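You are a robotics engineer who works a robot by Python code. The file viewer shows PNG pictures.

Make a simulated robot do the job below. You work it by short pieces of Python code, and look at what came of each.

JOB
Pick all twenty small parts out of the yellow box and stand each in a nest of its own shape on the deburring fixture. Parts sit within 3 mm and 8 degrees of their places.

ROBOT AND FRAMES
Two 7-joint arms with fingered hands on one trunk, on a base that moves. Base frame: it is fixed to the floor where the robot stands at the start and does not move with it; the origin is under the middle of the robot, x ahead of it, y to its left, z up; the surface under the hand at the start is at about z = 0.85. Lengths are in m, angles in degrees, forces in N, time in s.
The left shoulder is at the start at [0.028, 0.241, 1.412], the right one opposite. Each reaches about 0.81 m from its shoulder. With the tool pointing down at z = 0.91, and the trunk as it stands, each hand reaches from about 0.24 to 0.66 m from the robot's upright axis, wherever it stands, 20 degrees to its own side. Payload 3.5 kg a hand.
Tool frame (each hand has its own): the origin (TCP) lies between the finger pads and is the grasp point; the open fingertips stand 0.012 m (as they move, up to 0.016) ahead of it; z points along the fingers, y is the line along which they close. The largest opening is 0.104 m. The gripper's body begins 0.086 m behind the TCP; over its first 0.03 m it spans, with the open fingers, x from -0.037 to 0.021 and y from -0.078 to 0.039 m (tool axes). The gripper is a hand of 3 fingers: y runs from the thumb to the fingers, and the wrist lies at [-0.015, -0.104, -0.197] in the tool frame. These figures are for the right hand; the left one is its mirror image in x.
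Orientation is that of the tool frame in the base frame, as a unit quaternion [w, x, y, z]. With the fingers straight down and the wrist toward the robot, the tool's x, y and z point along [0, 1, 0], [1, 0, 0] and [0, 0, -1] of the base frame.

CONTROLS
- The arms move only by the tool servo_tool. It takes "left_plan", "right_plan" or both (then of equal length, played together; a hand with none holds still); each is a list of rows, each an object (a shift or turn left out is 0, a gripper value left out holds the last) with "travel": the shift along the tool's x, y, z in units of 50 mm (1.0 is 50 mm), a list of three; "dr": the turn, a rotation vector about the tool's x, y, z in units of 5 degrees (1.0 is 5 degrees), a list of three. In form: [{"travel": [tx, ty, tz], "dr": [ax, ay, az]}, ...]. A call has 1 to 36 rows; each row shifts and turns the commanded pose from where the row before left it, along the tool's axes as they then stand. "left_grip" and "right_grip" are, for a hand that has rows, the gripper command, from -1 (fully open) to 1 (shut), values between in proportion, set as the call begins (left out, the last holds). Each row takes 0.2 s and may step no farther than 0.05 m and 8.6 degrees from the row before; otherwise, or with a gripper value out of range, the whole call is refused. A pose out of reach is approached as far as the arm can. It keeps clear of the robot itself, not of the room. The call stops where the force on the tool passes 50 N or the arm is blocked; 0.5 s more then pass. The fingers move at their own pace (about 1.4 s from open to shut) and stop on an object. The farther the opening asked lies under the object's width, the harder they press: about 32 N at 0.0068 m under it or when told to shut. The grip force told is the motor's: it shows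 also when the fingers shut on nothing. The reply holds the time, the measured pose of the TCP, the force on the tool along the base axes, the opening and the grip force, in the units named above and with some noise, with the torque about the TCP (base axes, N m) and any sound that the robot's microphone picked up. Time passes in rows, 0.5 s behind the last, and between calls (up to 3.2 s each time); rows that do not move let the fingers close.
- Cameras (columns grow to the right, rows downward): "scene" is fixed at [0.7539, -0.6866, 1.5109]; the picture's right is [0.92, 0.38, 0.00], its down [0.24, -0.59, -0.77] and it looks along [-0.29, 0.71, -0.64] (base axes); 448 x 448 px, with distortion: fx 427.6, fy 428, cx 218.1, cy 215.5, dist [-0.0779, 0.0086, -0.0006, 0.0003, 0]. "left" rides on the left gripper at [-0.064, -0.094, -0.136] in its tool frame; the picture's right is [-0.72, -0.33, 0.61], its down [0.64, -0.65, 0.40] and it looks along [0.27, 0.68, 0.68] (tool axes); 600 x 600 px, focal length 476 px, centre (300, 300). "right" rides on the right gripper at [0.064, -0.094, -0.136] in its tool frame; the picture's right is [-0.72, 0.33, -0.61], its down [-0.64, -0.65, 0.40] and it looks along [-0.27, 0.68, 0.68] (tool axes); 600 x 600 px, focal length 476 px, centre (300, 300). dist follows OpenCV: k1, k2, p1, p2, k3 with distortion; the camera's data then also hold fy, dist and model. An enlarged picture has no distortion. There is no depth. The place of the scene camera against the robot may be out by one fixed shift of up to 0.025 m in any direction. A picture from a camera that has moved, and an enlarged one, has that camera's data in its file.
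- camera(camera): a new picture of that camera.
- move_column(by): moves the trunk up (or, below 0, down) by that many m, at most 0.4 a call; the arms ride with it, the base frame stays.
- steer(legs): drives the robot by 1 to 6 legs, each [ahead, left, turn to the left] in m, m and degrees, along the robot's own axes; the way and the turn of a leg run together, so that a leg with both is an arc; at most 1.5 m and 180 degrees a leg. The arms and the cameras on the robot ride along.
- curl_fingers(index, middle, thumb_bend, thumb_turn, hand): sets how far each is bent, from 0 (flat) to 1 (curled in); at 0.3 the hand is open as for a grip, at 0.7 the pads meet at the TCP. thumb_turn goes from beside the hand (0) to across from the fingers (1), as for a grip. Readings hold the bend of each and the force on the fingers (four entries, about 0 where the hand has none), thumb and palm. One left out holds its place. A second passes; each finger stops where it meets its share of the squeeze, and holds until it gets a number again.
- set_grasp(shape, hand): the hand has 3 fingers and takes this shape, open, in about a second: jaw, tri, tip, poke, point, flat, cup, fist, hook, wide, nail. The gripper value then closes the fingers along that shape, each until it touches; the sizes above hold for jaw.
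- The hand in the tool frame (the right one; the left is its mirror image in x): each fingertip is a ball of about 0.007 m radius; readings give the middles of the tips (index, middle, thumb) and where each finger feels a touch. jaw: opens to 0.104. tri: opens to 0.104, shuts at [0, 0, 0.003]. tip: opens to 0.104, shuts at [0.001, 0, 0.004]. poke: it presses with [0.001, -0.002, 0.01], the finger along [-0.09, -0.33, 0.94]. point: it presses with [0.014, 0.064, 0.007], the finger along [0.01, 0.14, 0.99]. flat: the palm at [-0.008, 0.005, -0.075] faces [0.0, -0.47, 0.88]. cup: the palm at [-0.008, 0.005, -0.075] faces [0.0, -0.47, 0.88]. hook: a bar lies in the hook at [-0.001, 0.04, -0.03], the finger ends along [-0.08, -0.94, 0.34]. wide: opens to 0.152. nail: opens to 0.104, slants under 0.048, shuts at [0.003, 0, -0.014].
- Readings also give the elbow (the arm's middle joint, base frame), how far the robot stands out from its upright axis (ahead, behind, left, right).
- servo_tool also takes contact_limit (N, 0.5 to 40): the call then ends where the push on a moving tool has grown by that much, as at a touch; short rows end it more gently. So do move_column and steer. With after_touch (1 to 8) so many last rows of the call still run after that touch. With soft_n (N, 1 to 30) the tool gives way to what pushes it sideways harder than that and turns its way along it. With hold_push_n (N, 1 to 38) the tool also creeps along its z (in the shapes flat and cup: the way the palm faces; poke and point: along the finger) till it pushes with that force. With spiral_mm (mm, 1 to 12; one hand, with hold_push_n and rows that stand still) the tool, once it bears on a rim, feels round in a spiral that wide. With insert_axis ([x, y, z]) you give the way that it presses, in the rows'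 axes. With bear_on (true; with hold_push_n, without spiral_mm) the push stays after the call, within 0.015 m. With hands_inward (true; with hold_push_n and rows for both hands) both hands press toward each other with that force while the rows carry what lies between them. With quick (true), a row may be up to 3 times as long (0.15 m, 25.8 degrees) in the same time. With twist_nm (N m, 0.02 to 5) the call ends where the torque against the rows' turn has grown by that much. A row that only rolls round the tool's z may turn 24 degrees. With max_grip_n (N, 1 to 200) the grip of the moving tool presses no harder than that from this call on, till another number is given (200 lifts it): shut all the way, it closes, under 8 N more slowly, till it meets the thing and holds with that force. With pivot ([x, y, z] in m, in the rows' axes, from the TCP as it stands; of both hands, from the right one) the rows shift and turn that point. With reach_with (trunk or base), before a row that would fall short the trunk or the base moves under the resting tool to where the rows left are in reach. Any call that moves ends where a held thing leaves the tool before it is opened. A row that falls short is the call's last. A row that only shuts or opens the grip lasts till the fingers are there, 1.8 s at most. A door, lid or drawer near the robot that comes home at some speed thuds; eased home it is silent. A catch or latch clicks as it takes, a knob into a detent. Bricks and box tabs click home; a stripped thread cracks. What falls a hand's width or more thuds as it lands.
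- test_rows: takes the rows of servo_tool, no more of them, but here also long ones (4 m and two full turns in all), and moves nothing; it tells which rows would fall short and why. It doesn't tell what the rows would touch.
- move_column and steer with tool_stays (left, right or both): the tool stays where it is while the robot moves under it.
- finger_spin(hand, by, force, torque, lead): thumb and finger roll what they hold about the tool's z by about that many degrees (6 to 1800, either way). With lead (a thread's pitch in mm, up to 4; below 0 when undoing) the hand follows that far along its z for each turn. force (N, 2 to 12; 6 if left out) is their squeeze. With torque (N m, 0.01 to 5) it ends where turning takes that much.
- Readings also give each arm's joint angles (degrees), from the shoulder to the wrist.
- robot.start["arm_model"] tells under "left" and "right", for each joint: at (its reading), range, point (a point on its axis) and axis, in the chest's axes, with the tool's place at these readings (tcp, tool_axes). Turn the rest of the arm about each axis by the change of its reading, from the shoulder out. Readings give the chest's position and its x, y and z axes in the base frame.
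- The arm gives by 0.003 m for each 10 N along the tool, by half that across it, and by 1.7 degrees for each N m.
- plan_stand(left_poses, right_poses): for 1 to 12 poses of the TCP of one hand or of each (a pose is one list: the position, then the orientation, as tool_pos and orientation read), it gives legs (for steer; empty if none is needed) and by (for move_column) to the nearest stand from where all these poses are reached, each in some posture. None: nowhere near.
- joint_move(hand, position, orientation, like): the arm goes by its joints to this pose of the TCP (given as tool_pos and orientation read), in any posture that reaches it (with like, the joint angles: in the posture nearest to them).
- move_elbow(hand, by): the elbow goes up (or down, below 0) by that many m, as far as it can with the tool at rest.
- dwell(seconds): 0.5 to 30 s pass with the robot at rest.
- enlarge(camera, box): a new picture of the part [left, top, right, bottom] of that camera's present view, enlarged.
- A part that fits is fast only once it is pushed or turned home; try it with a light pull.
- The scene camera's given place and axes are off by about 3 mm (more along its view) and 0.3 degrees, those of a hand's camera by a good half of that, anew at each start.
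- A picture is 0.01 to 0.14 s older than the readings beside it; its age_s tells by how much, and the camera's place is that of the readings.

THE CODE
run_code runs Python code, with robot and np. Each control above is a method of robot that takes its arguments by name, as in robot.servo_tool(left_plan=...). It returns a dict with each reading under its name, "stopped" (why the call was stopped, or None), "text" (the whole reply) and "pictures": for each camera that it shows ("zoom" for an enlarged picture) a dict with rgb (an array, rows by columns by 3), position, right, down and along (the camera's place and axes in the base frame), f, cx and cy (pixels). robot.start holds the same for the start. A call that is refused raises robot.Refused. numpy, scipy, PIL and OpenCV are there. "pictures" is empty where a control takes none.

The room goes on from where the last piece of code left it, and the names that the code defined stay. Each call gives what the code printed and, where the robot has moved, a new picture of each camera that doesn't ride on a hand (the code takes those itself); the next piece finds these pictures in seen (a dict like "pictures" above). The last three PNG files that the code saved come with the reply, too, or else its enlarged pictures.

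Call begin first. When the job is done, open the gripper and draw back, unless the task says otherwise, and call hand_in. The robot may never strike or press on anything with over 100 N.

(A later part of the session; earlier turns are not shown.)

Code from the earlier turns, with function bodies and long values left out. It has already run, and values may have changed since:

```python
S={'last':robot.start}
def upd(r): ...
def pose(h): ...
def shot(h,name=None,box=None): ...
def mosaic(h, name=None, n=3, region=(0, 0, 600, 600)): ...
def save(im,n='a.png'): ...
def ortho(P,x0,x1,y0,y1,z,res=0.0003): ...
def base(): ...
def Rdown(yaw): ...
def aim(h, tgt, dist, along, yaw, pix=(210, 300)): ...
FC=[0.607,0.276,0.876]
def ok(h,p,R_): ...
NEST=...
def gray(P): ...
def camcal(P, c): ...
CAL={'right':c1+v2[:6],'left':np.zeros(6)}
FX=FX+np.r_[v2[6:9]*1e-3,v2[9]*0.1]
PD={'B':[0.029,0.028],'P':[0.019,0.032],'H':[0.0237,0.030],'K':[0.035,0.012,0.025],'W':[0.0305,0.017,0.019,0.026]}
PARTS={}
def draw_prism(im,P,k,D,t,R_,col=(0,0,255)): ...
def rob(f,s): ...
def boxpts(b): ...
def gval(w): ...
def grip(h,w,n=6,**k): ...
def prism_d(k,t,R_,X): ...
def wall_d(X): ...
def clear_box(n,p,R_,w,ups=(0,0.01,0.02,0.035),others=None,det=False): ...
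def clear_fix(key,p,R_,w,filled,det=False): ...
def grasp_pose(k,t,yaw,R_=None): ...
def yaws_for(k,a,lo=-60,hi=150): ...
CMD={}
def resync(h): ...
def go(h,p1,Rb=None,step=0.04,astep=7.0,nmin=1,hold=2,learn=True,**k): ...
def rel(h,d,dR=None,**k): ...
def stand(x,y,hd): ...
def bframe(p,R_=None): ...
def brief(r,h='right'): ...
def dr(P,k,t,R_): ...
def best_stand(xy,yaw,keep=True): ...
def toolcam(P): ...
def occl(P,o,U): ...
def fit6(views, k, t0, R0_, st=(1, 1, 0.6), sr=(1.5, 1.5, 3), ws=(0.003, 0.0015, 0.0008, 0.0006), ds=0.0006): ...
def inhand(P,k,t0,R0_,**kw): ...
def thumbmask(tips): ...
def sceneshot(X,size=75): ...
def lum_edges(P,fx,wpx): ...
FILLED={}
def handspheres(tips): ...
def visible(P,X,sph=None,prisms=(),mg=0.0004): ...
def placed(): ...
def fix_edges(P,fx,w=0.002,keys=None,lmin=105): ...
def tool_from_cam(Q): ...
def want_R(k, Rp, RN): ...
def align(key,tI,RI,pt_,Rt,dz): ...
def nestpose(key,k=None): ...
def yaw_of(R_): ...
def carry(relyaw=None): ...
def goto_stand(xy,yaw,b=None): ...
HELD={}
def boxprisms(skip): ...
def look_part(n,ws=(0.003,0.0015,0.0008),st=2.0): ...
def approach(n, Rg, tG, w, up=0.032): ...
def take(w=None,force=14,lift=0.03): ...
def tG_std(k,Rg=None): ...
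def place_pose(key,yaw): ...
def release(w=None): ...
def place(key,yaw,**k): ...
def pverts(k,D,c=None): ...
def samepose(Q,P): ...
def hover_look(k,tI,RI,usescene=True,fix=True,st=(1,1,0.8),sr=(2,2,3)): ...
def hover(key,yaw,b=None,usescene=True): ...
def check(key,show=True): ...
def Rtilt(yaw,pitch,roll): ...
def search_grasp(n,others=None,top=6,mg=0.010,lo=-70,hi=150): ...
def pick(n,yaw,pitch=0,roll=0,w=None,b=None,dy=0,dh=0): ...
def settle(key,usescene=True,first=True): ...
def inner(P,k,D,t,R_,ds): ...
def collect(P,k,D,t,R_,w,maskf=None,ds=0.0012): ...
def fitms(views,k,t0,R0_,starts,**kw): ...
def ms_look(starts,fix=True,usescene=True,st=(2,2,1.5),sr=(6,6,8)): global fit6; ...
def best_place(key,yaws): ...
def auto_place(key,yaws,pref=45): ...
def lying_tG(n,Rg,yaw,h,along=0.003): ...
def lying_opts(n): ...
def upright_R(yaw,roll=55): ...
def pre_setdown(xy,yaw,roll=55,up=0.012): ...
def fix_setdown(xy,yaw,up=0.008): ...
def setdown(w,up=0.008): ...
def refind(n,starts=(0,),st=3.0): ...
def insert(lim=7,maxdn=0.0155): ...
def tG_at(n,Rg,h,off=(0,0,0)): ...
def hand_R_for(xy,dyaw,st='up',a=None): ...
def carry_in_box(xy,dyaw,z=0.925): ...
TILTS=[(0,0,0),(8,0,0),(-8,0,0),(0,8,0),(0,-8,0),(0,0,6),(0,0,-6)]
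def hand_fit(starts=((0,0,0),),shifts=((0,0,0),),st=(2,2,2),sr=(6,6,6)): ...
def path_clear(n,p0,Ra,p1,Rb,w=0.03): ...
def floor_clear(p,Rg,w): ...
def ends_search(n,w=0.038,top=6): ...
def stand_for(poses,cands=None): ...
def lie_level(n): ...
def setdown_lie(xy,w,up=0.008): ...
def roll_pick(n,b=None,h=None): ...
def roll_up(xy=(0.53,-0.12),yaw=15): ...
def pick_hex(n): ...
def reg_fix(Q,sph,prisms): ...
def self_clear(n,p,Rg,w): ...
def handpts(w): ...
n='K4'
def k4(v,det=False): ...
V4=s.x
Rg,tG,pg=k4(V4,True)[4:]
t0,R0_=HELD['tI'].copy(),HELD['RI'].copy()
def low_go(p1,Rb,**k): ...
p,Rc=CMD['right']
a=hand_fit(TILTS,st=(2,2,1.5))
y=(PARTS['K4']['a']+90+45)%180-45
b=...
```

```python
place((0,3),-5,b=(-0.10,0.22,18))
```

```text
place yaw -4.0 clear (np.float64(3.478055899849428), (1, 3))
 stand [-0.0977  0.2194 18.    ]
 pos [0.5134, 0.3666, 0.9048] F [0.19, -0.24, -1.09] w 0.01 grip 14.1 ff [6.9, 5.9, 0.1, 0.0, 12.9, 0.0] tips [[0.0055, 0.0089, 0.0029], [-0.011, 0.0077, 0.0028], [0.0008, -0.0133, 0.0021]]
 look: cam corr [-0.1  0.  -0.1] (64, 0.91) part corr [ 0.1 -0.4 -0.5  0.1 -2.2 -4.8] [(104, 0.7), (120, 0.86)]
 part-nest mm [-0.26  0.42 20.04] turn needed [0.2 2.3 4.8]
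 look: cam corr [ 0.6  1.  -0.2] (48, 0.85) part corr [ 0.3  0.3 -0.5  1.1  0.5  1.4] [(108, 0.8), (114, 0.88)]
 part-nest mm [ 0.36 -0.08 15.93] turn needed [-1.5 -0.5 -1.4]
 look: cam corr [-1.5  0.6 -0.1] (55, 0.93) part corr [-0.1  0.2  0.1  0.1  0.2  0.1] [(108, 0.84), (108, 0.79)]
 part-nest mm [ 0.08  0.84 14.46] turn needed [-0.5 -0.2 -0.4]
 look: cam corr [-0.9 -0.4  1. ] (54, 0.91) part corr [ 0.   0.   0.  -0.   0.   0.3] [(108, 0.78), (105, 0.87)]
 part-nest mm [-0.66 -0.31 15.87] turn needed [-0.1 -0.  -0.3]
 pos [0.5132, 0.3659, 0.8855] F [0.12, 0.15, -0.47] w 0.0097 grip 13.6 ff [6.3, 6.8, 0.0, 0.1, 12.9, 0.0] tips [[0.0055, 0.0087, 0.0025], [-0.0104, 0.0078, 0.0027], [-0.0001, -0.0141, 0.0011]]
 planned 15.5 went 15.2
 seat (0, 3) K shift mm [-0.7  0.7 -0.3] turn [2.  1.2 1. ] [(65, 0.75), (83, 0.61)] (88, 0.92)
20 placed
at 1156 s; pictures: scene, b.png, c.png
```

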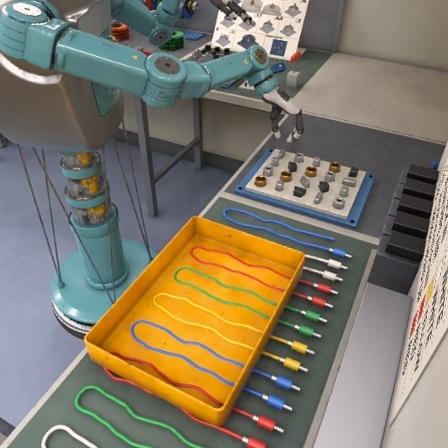

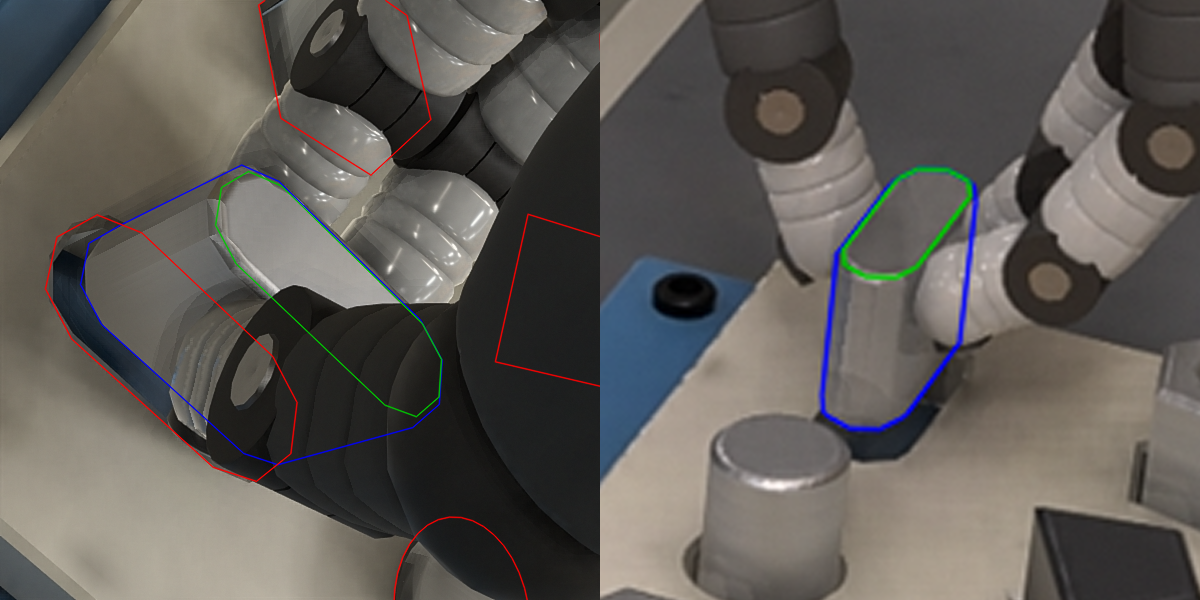

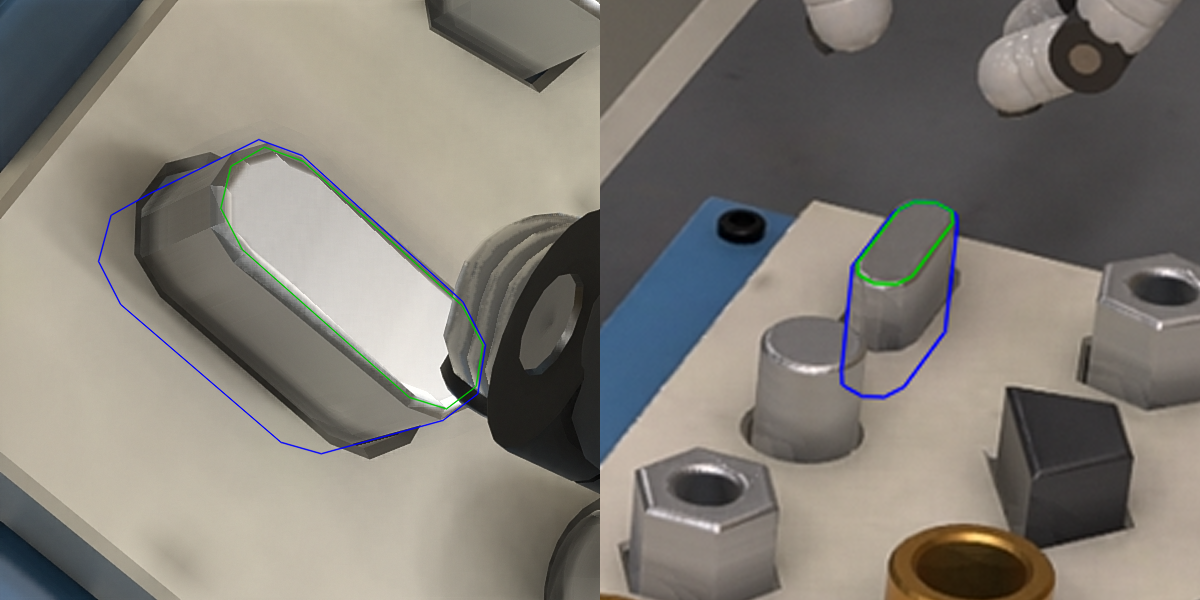

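```python
r=carry();print(r['stopped'])
r=stand(0.10,0.13,40);print(r['stopped'],base())
upd(robot.set_grasp(shape='flat',hand='right'));resync('right')
for al,yw in [([0.4,0,-1],100),([0.3,0.4,-1],70),([0.3,0.2,-1],85)]:
    p,R_=aim('right',FC,0.37,al,yw,(215,300))
    print(al,yw,p.round(3),ok('right',p,R_))
print(pose('right')[0])
```

```text
None
None [ 0.0959  0.1289 40.7   ]
[0.4, 0, -1] 100 [0.596 0.298 1.077] True
[0.3, 0.4, -1] 70 [0.622 0.201 1.064] True
[0.3, 0.2, -1] 85 [0.618 0.247 1.077] True
[0.5979 0.3321 0.9995]
at 1162 s; pictures: scene
```

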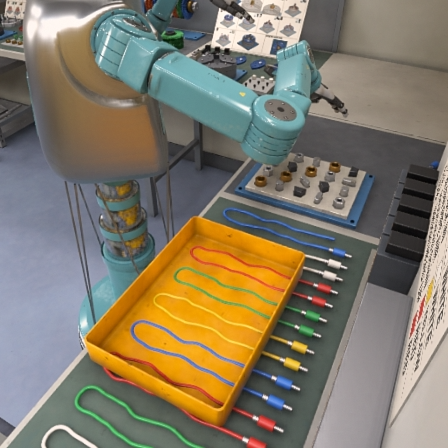

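```python
p,R_=aim('right',FC,0.37,[0.4,0,-1],100,(215,300))
r=go('right',p,R_,hold=5);print(r['stopped'])
P=mosaic('right','final1',n=3)
Q=camcal(P,CAL['right'])
from PIL import Image
Image.fromarray(P['rgb']).resize((1400,1400)).save('f1.png')
o=ortho(Q,0.45,0.77,0.14,0.41,0.888,0.0003)
Image.fromarray(o).save('f2.png')
print(P['rgb'].shape,o.shape)
```

```text
None
(1800, 1800, 3) (1067, 900, 3)
at 1166 s; pictures: scene, f1.png, f2.png
```

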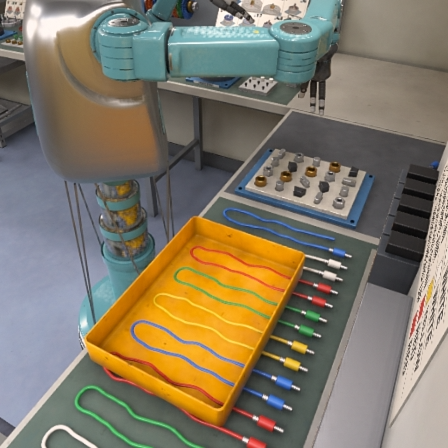

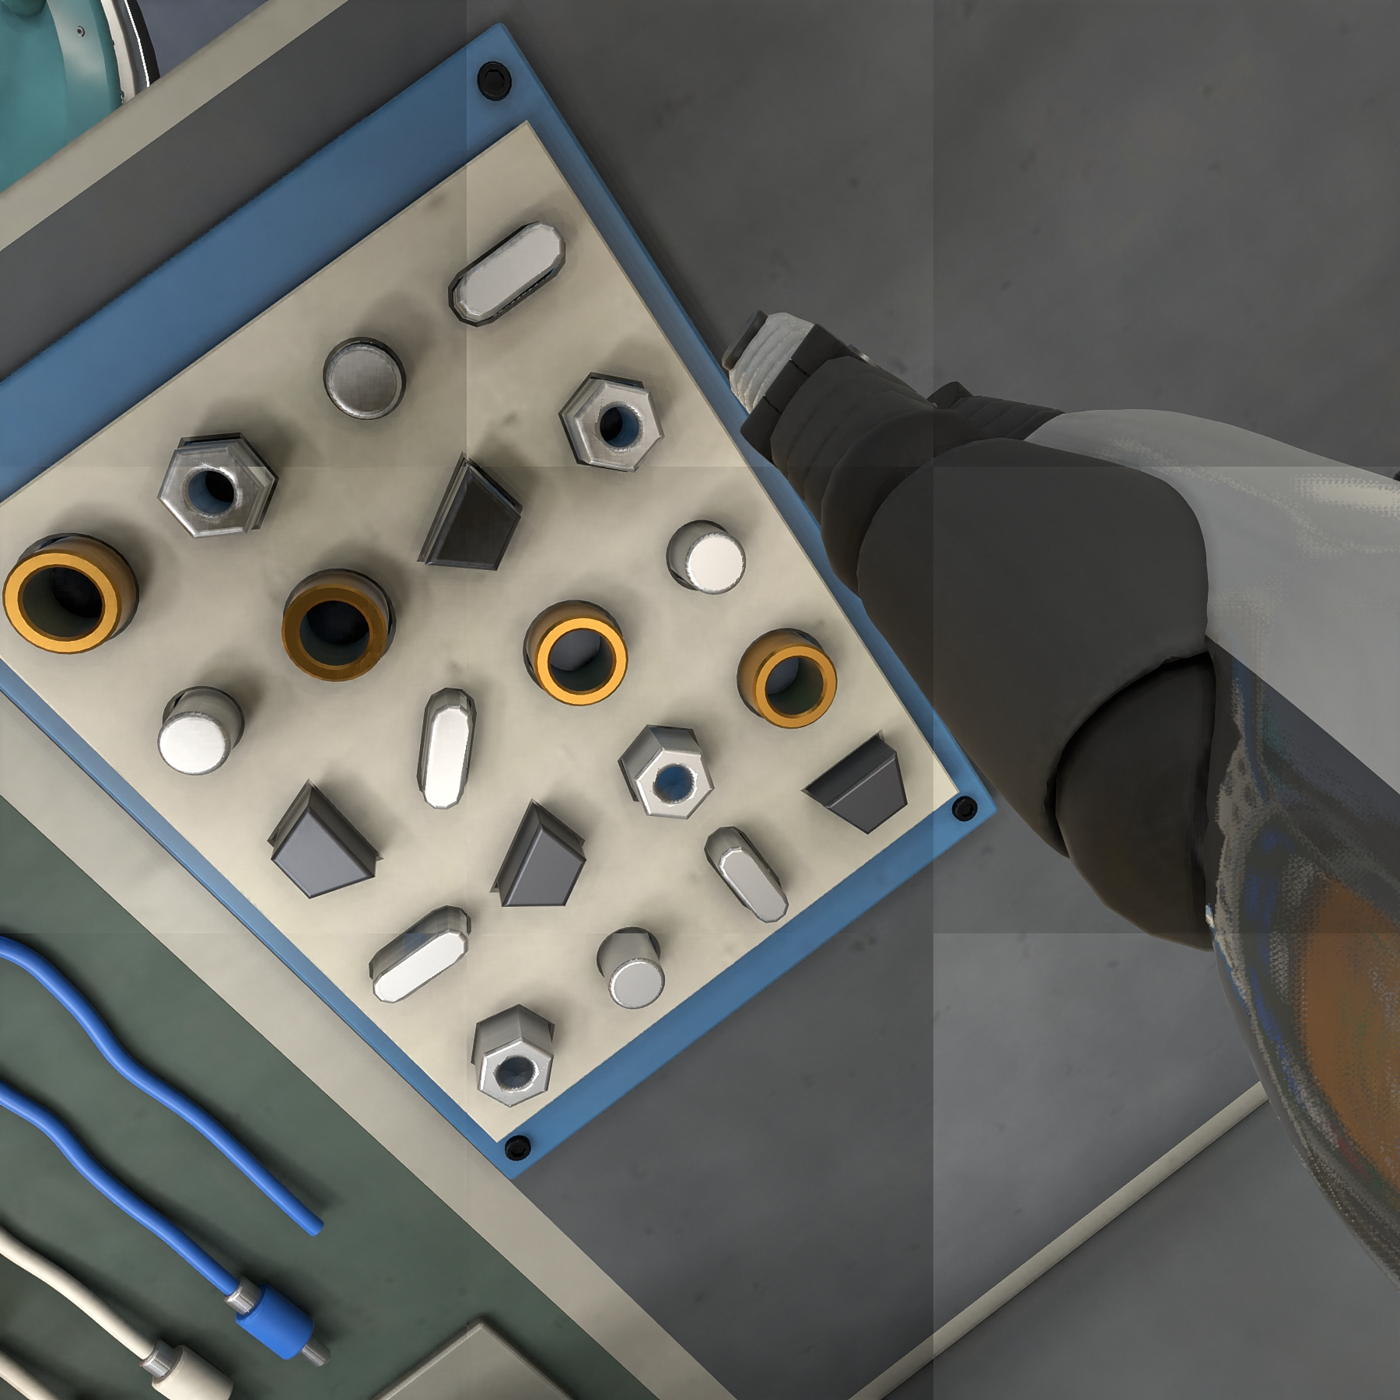

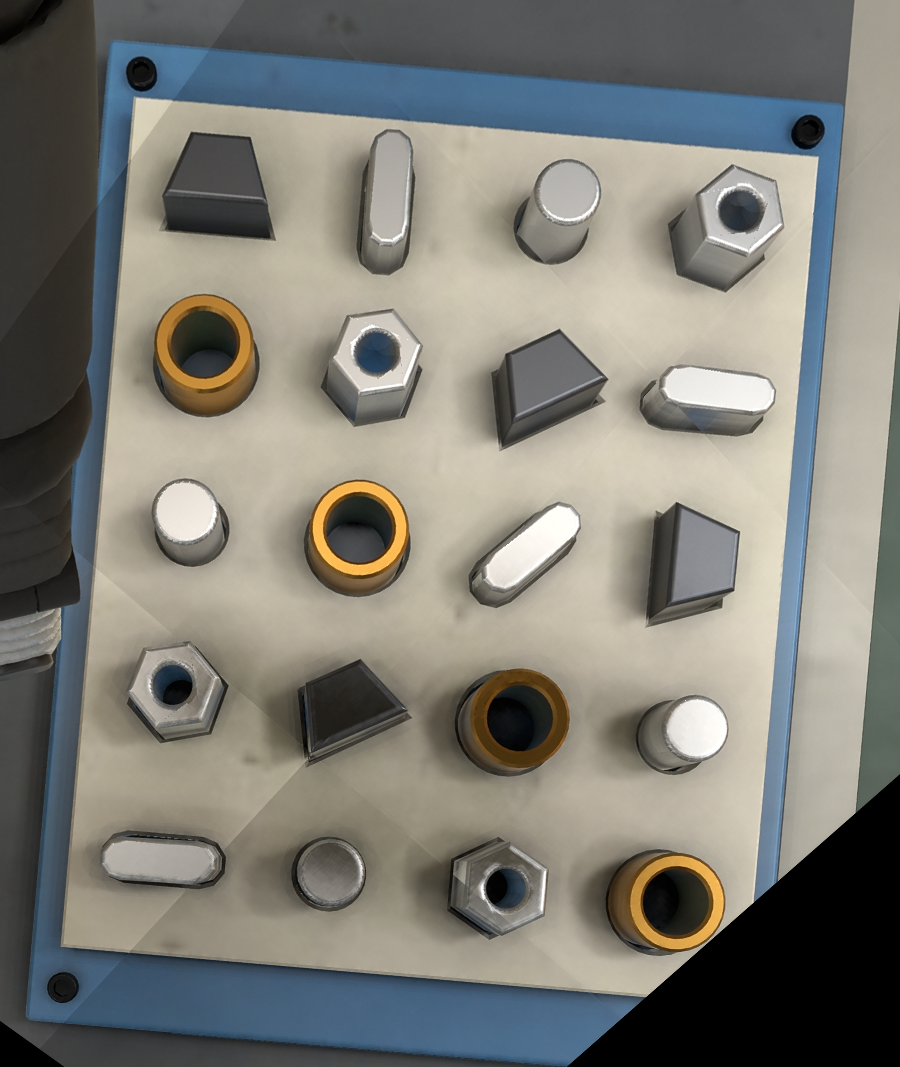

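```python
sp=handspheres(S['last']['right_fingertips'])
pt_,Rt=tool_from_cam(Q);sw=np.c_[sp[:,:3]@Rt.T+pt_,sp[:,3]]
sw=sw[:1].copy();sw[0]=[0,0,3,0.001]
Q2,x,inf=reg_fix(Q,sw,placed());print('reg',(x*1e3).round(2),inf)
gray(Q2)
above=lambda X:X[:,2]>FX[2]+0.0008
im=Q2['rgb'].copy()
for key in sorted(NEST):
    k=NEST[key]['k'];tN,RN=nestpose(key)
    Z=sceneshot(tN);gray(Z)
    pl=[(NEST[q]['k'],)+nestpose(q) for q in FILLED if q!=key]
    try:
        t,R_,v,fi=fit6([(Q2,lambda P,U,X:visible(P,X,sw,pl)&above(X)),(Z,lambda P,U,X:visible(P,X,sw,pl,0.0015)&above(X))],k,tN,RN,st=(1,1,3),sr=(3,3,3),ws=(0.002,0.001,0.0007))
        print(key,k,'shift',v[:3].round(1),'turn',v[3:].round(1),fi)
    except Exception as e: print(key,'err',e)
    draw_prism(im,Q2,k,PD[k],tN,RN)
Image.fromarray(im[100:1550,0:1350]).save('f1.png')
Z=shot('scene',None,[232,112,382,262]);Image.fromarray(Z['rgb']).resize((1100,1100),Image.LANCZOS).save('f2.png')
Z=shot('scene',None,[80,200,315,435]);Image.fromarray(Z['rgb']).resize((1100,1100),Image.LANCZOS).save('f3.png')
```

```text
reg [-0.13  0.63  0.39 -0.34  1.12 -0.14] (282, 0.87)
(0, 0) B shift [ 0.4  0.3 -0.2] turn [ 0.5  0.4 -0. ] [(119, 0.55), (100, 0.87)]
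(0, 1) H shift [ 0.   0.1 -0.5] turn [ 0.3  0.1 -0.1] [(111, 0.75), (178, 0.84)]
(0, 2) P shift [ 0.7 -0.3  0.4] turn [-0.8 -0.5  0.2] [(94, 0.9), (85, 0.79)]
(0, 3) K shift [-0.2  0.   0.5] turn [-0.  -0.1  1.2] [(137, 0.77), (84, 0.77)]
(1, 0) P shift [ 0.5  0.5 -0.2] turn [0.9 0.2 2.4] [(88, 0.69), (91, 0.84)]
(1, 1) B shift [-0.2 -0.6  0.1] turn [ 0.9 -0.2 -0.2] [(106, 0.92), (102, 0.86)]
(1, 2) W shift [ 0.2 -0.4  0.2] turn [ 0.   0.3 -1.4] [(78, 0.95), (159, 0.96)]
(1, 3) H shift [ 0.3 -0.1 -0.2] turn [ 0.4  0.5 -1.5] [(125, 0.92), (150, 0.85)]
(2, 0) W shift [ 0.5  0.7 -0.1] turn [ 3.2  0.1 -0.1] [(127, 0.75), (148, 0.72)]
(2, 1) K shift [-0.2  0.4  0.3] turn [ 1.4 -0.3  0.7] [(86, 0.72), (90, 0.91)]
(2, 2) B shift [0.2 0.3 0.2] turn [ 0.3 -0.2  0. ] [(101, 0.97), (106, 0.94)]
(2, 3) P shift [-0.3  0.4  0. ] turn [ 0.1 -0.  -0.9] [(73, 0.97), (93, 0.9)]
(3, 0) K shift [0.  0.2 0.3] turn [-0.1 -0.1 -1.9] [(98, 0.72), (86, 0.86)]
(3, 1) W shift [0.1 0.4 0.1] turn [-0.4  0.4 -0.2] [(140, 0.71), (166, 0.93)]
(3, 2) H shift [ 0.5  0.  -0.4] turn [ 0.8  0.8 -1.3] [(138, 0.94), (144, 0.85)]
(3, 3) B shift [-0.5 -0.5  0.4] turn [-0.3 -0.2  0.2] [(100, 0.97), (108, 0.9)]
(4, 0) H shift [-0.1 -0.6 -0.2] turn [ 0.6  0.  -0.4] [(152, 0.97), (178, 0.73)]
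(4, 1) P shift [-0.3 -0.5  0.3] turn [ 0.2 -0.1  0.1] [(85, 0.99), (99, 0.93)]
(4, 2) K shift [ 0.3 -0.1  0.4] turn [-0.6 -0.3  1.3] [(88, 0.88), (107, 0.94)]
(4, 3) W shift [ 0.6  0.2 -0. ] turn [ 1.9 -0.1 -0.1] [(154, 0.72), (127, 0.83)]
at 1166 s; pictures: f1.png, f2.png, f3.png
```

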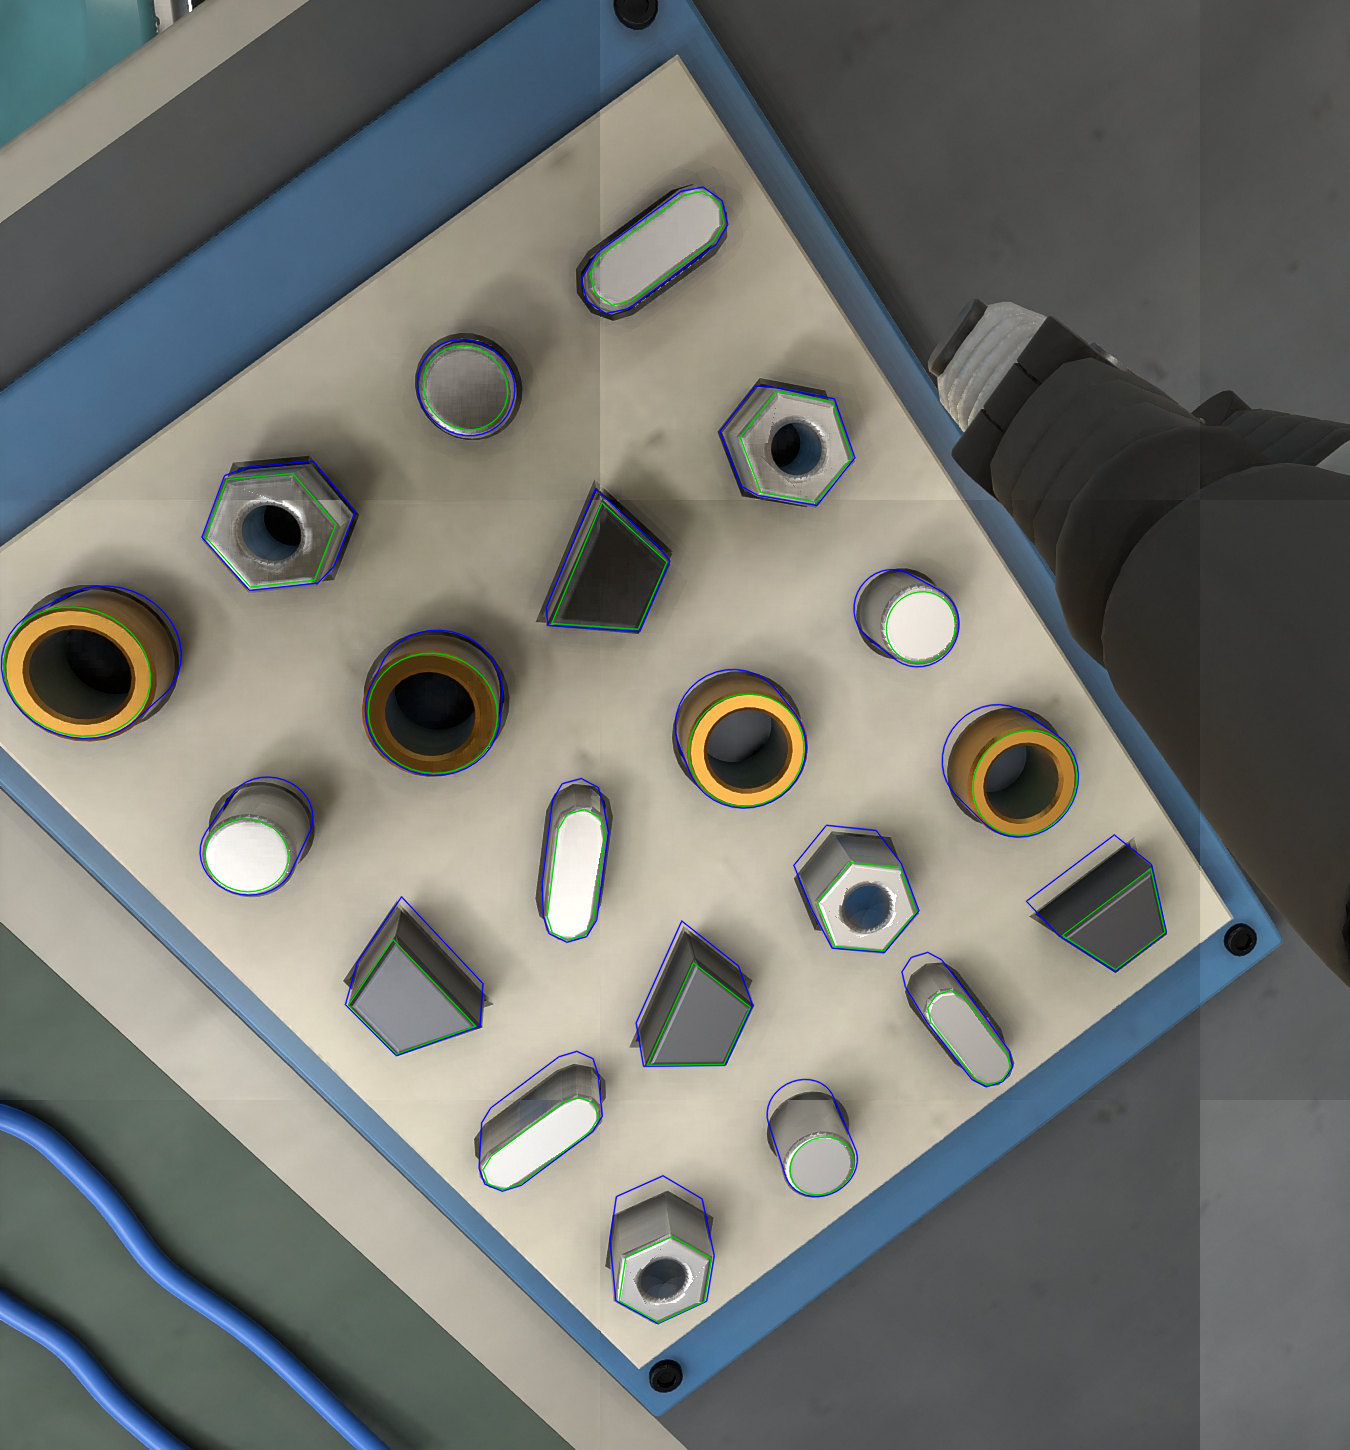

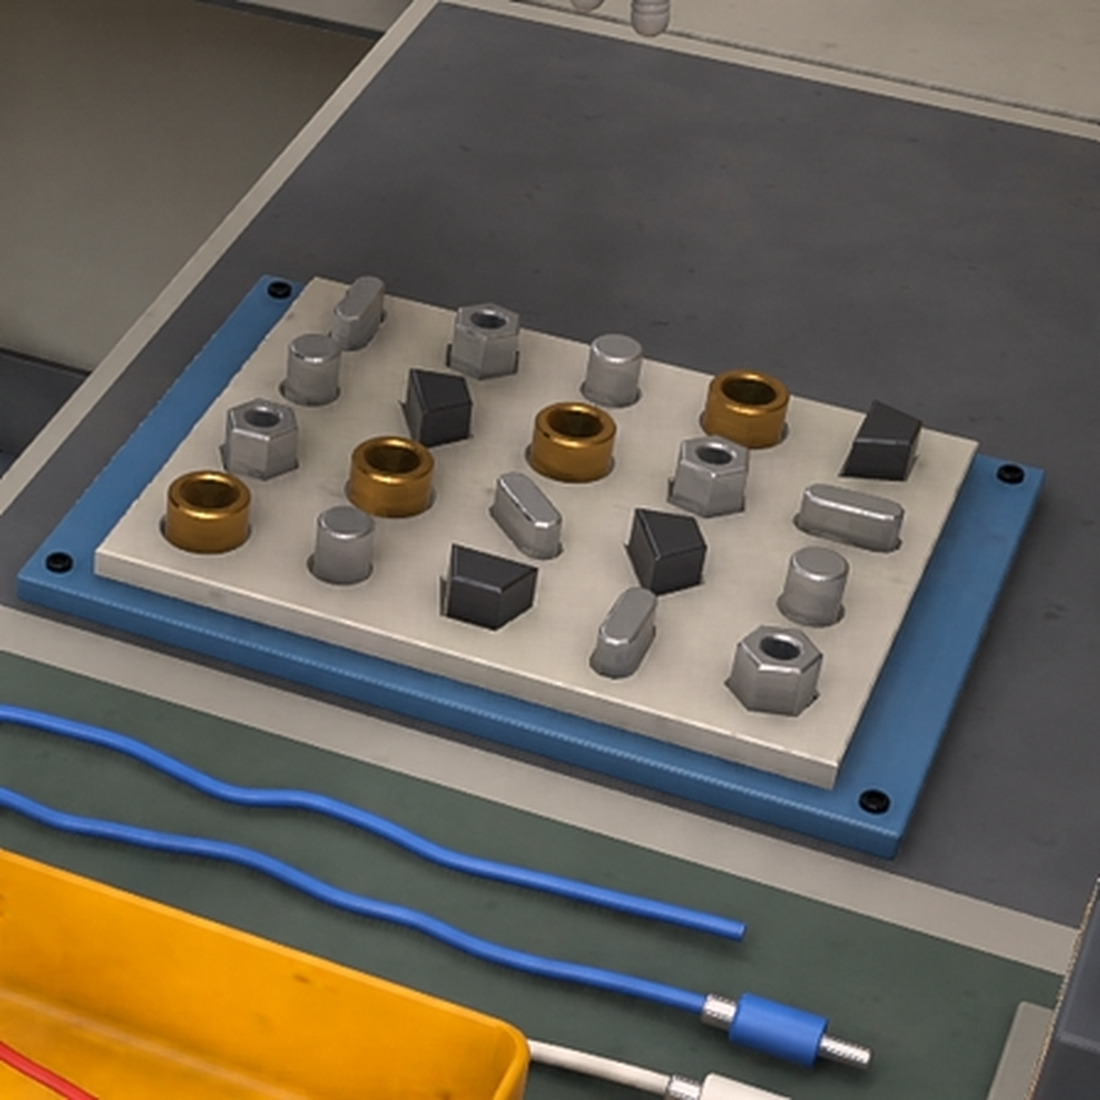

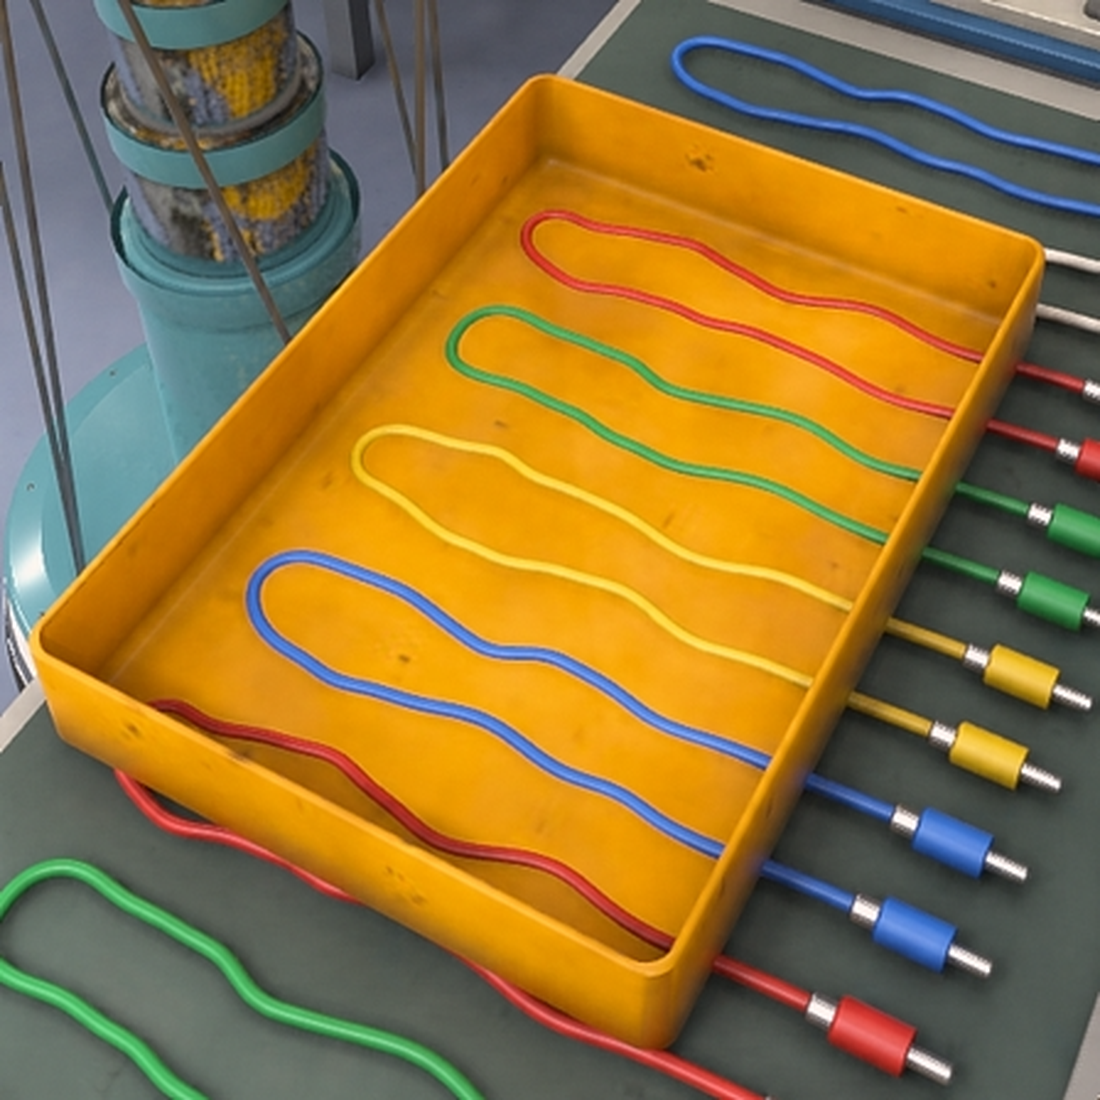

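```python
p,R_=bframe([0.48,-0.2,1.12],Rdown(30))
print(ok('right',p,R_))
r=go('right',p,R_,hold=1);print(r['stopped'],pose('right')[0])
r=stand(-0.10,0.10,15);print(r['stopped'],base())
r=upd(robot.set_grasp(shape='jaw',hand='right'));r=upd(robot.set_grasp(shape='jaw',hand='left'))
r=robot.servo_tool(left_plan=[{'travel':[0,0,0]}]*6,right_plan=[{'travel':[0,0,0]}]*6,left_grip=-1,right_grip=-1);upd(r)
print(r['text'])
Z=shot('scene',None,[232,112,382,262]);Image.fromarray(Z['rgb']).resize((1000,1000),Image.LANCZOS).save('f1.png')
A=robot.start['pictures']['scene']['rgb'];B=shot('scene')['rgb']
Image.fromarray(np.hstack([A,B])).resize((1792,896),Image.LANCZOS).save('f2.png')
```

```text
True
None [0.5896 0.2903 1.1183]
None [-0.1019  0.1046 14.8   ]
t: 1174.5
left_tool_pos: [0.2261, 0.5268, 1.1195]
left_orientation: [-0.002, 0.68, 0.733, 0.0]
left_wrist_force: [0.4, 0.2, 0.6]
left_mean force: [-0.15, -0.08, -0.15]
left_ft_torque: [-0.01, -0.02, 0.0]
left_width: 0.1015
left_finger_force: 0.1
left_shape: jaw
left_bend: [0.3, 0.3, 0.15, 0.97]
left_finger forces: [0.0, 0.0, 0.0, 0.0, 0.1, 0.1]
left_fingertips: [[-0.0056, 0.0598, 0.0028], [0.0111, 0.0594, 0.0044], [0.0001, -0.0596, 0.0005]]
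left_joint angles: [35.2, 41.0, 6.3, 128.9, 53.7, -113.9, 16.9]
left_elbow: [-0.0277, 0.5765, 1.0832]
right_tool_pos: [0.4135, 0.0347, 1.1194]
right_orientation: [-0.001, 0.383, 0.924, -0.002]
right_wrist_force: [0.3, -0.2, -0.2]
right_mean force: [-0.16, -0.09, 0.09]
right_ft_torque: [-0.03, 0.0, 0.0]
right_width: 0.097
right_finger_force: 0.1
right_shape: jaw
right_bend: [0.3, 0.3, 0.34, 0.97]
right_finger forces: [0.0, 0.0, 0.1, 0.0, 0.0, 0.0]
right_fingertips: [[0.0056, 0.0588, 0.0035], [-0.011, 0.0598, 0.0039], [-0.0005, -0.0588, 0.0019]]
right_joint angles: [86.9, 57.4, -69.8, 117.1, 74.4, -71.5, 29.8]
right_elbow: [0.2479, -0.3028, 1.2499]
left joints allow a turn about the tool's z of: [200.0, -140.0]
right joints allow a turn about the tool's z of: [170.0, -180.0]
trunk travel left (down, up): [-0.36, 0.394]
robot x, y, heading: [-0.1019, 0.1046, 14.8]
stands out: [0.556, 0.24, 0.515, 0.55]
chest position: [-0.0708, 0.1102, 1.2663]
chest axes: [[0.9635, 0.2541, -0.0843], [-0.2551, 0.9669, 0.0], [0.0815, 0.0215, 0.9964]]
at 1175 s; pictures: scene, f1.png, f2.png
```

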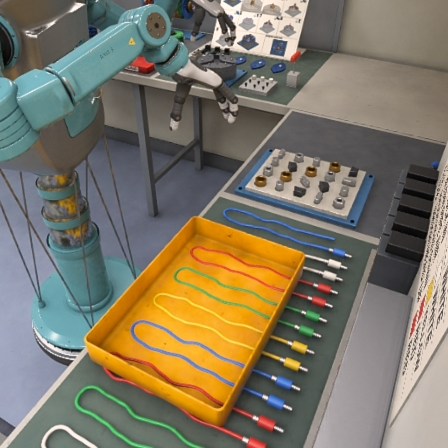

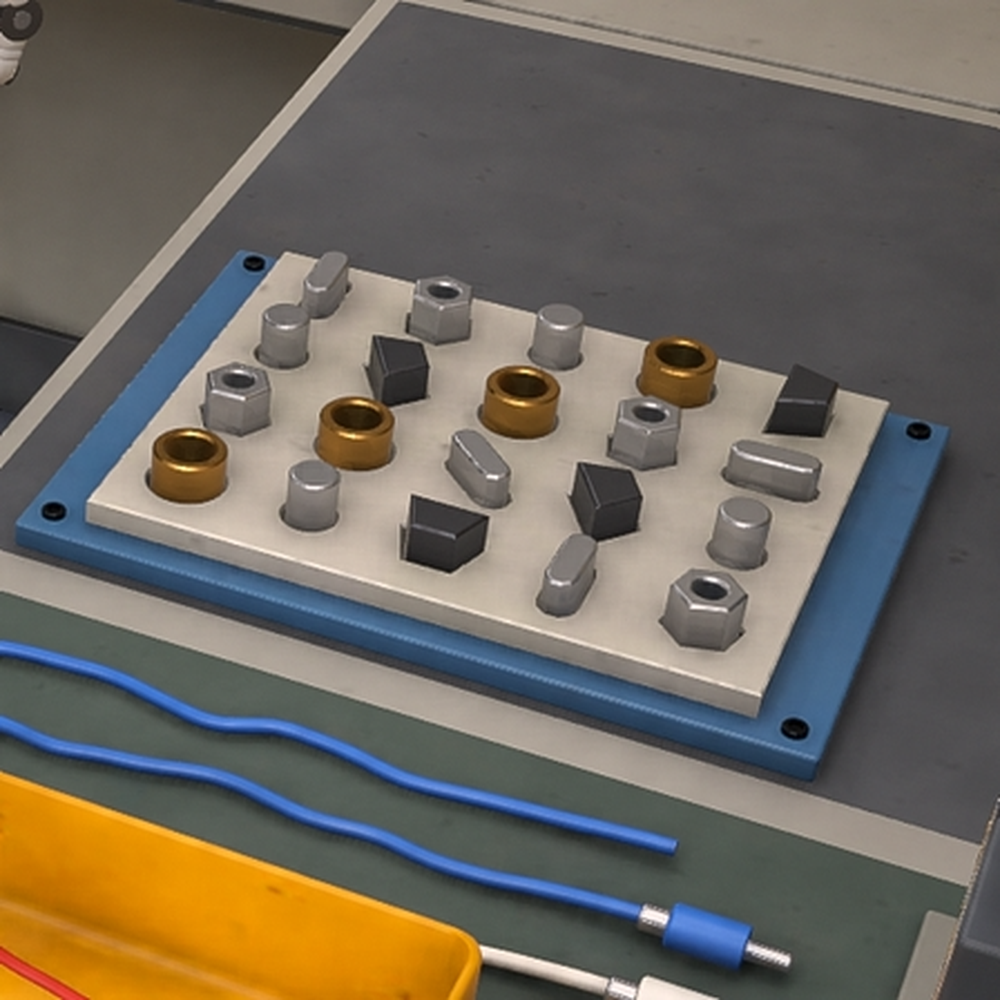

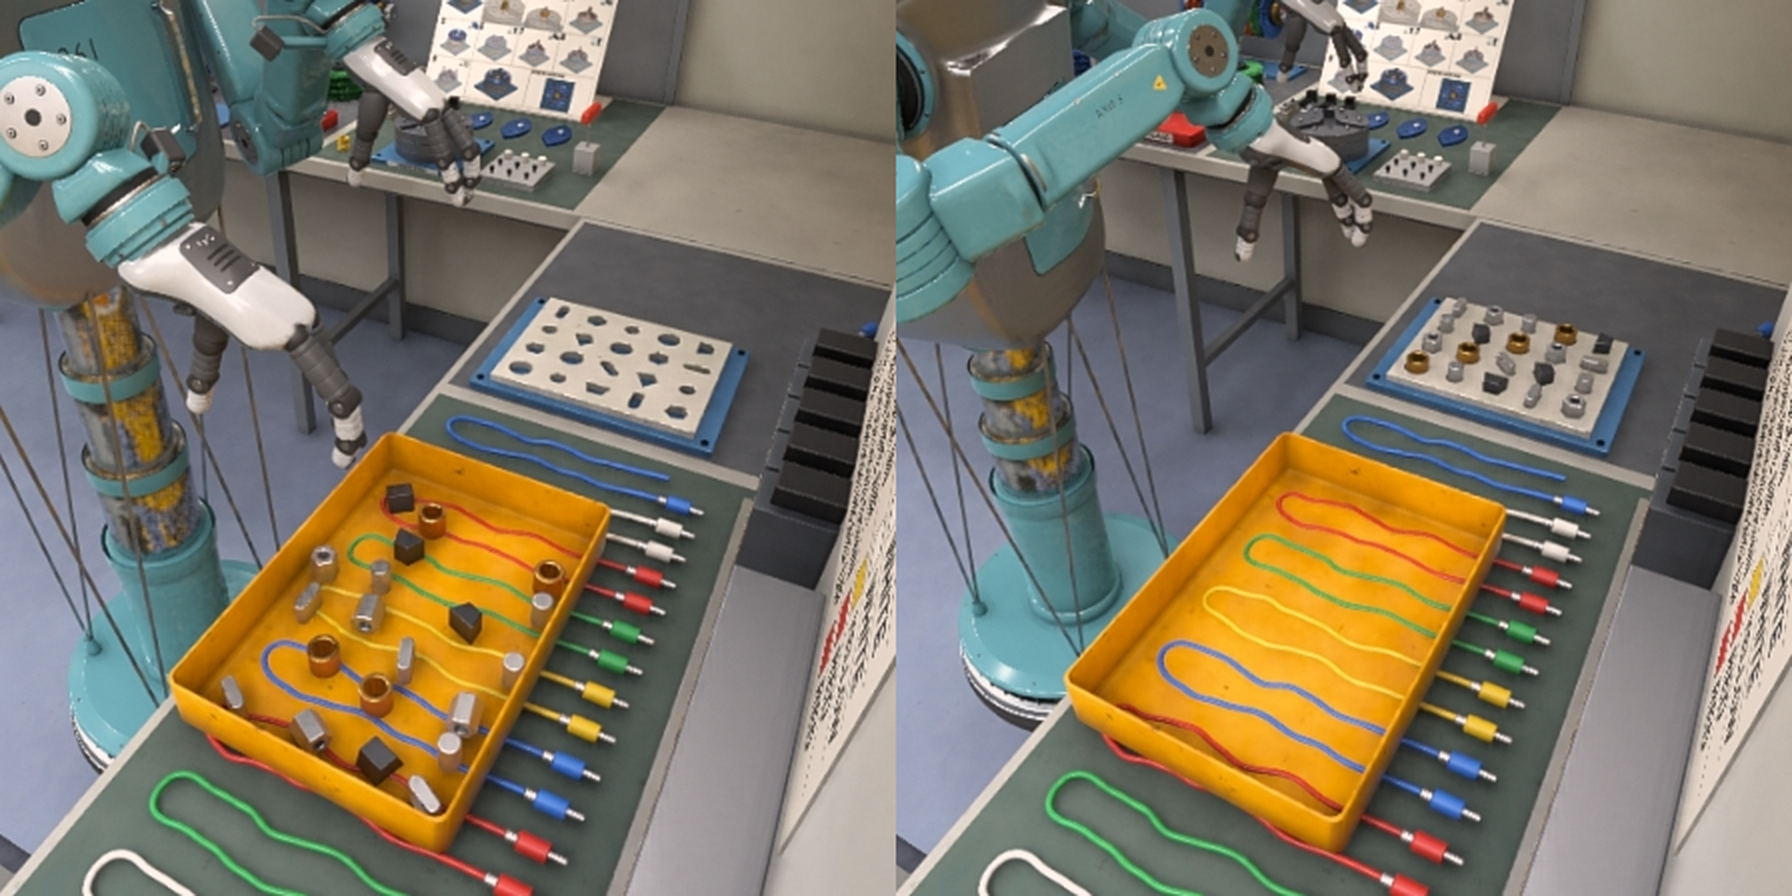

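Request:
hand_in()

```text
Handed in.
```

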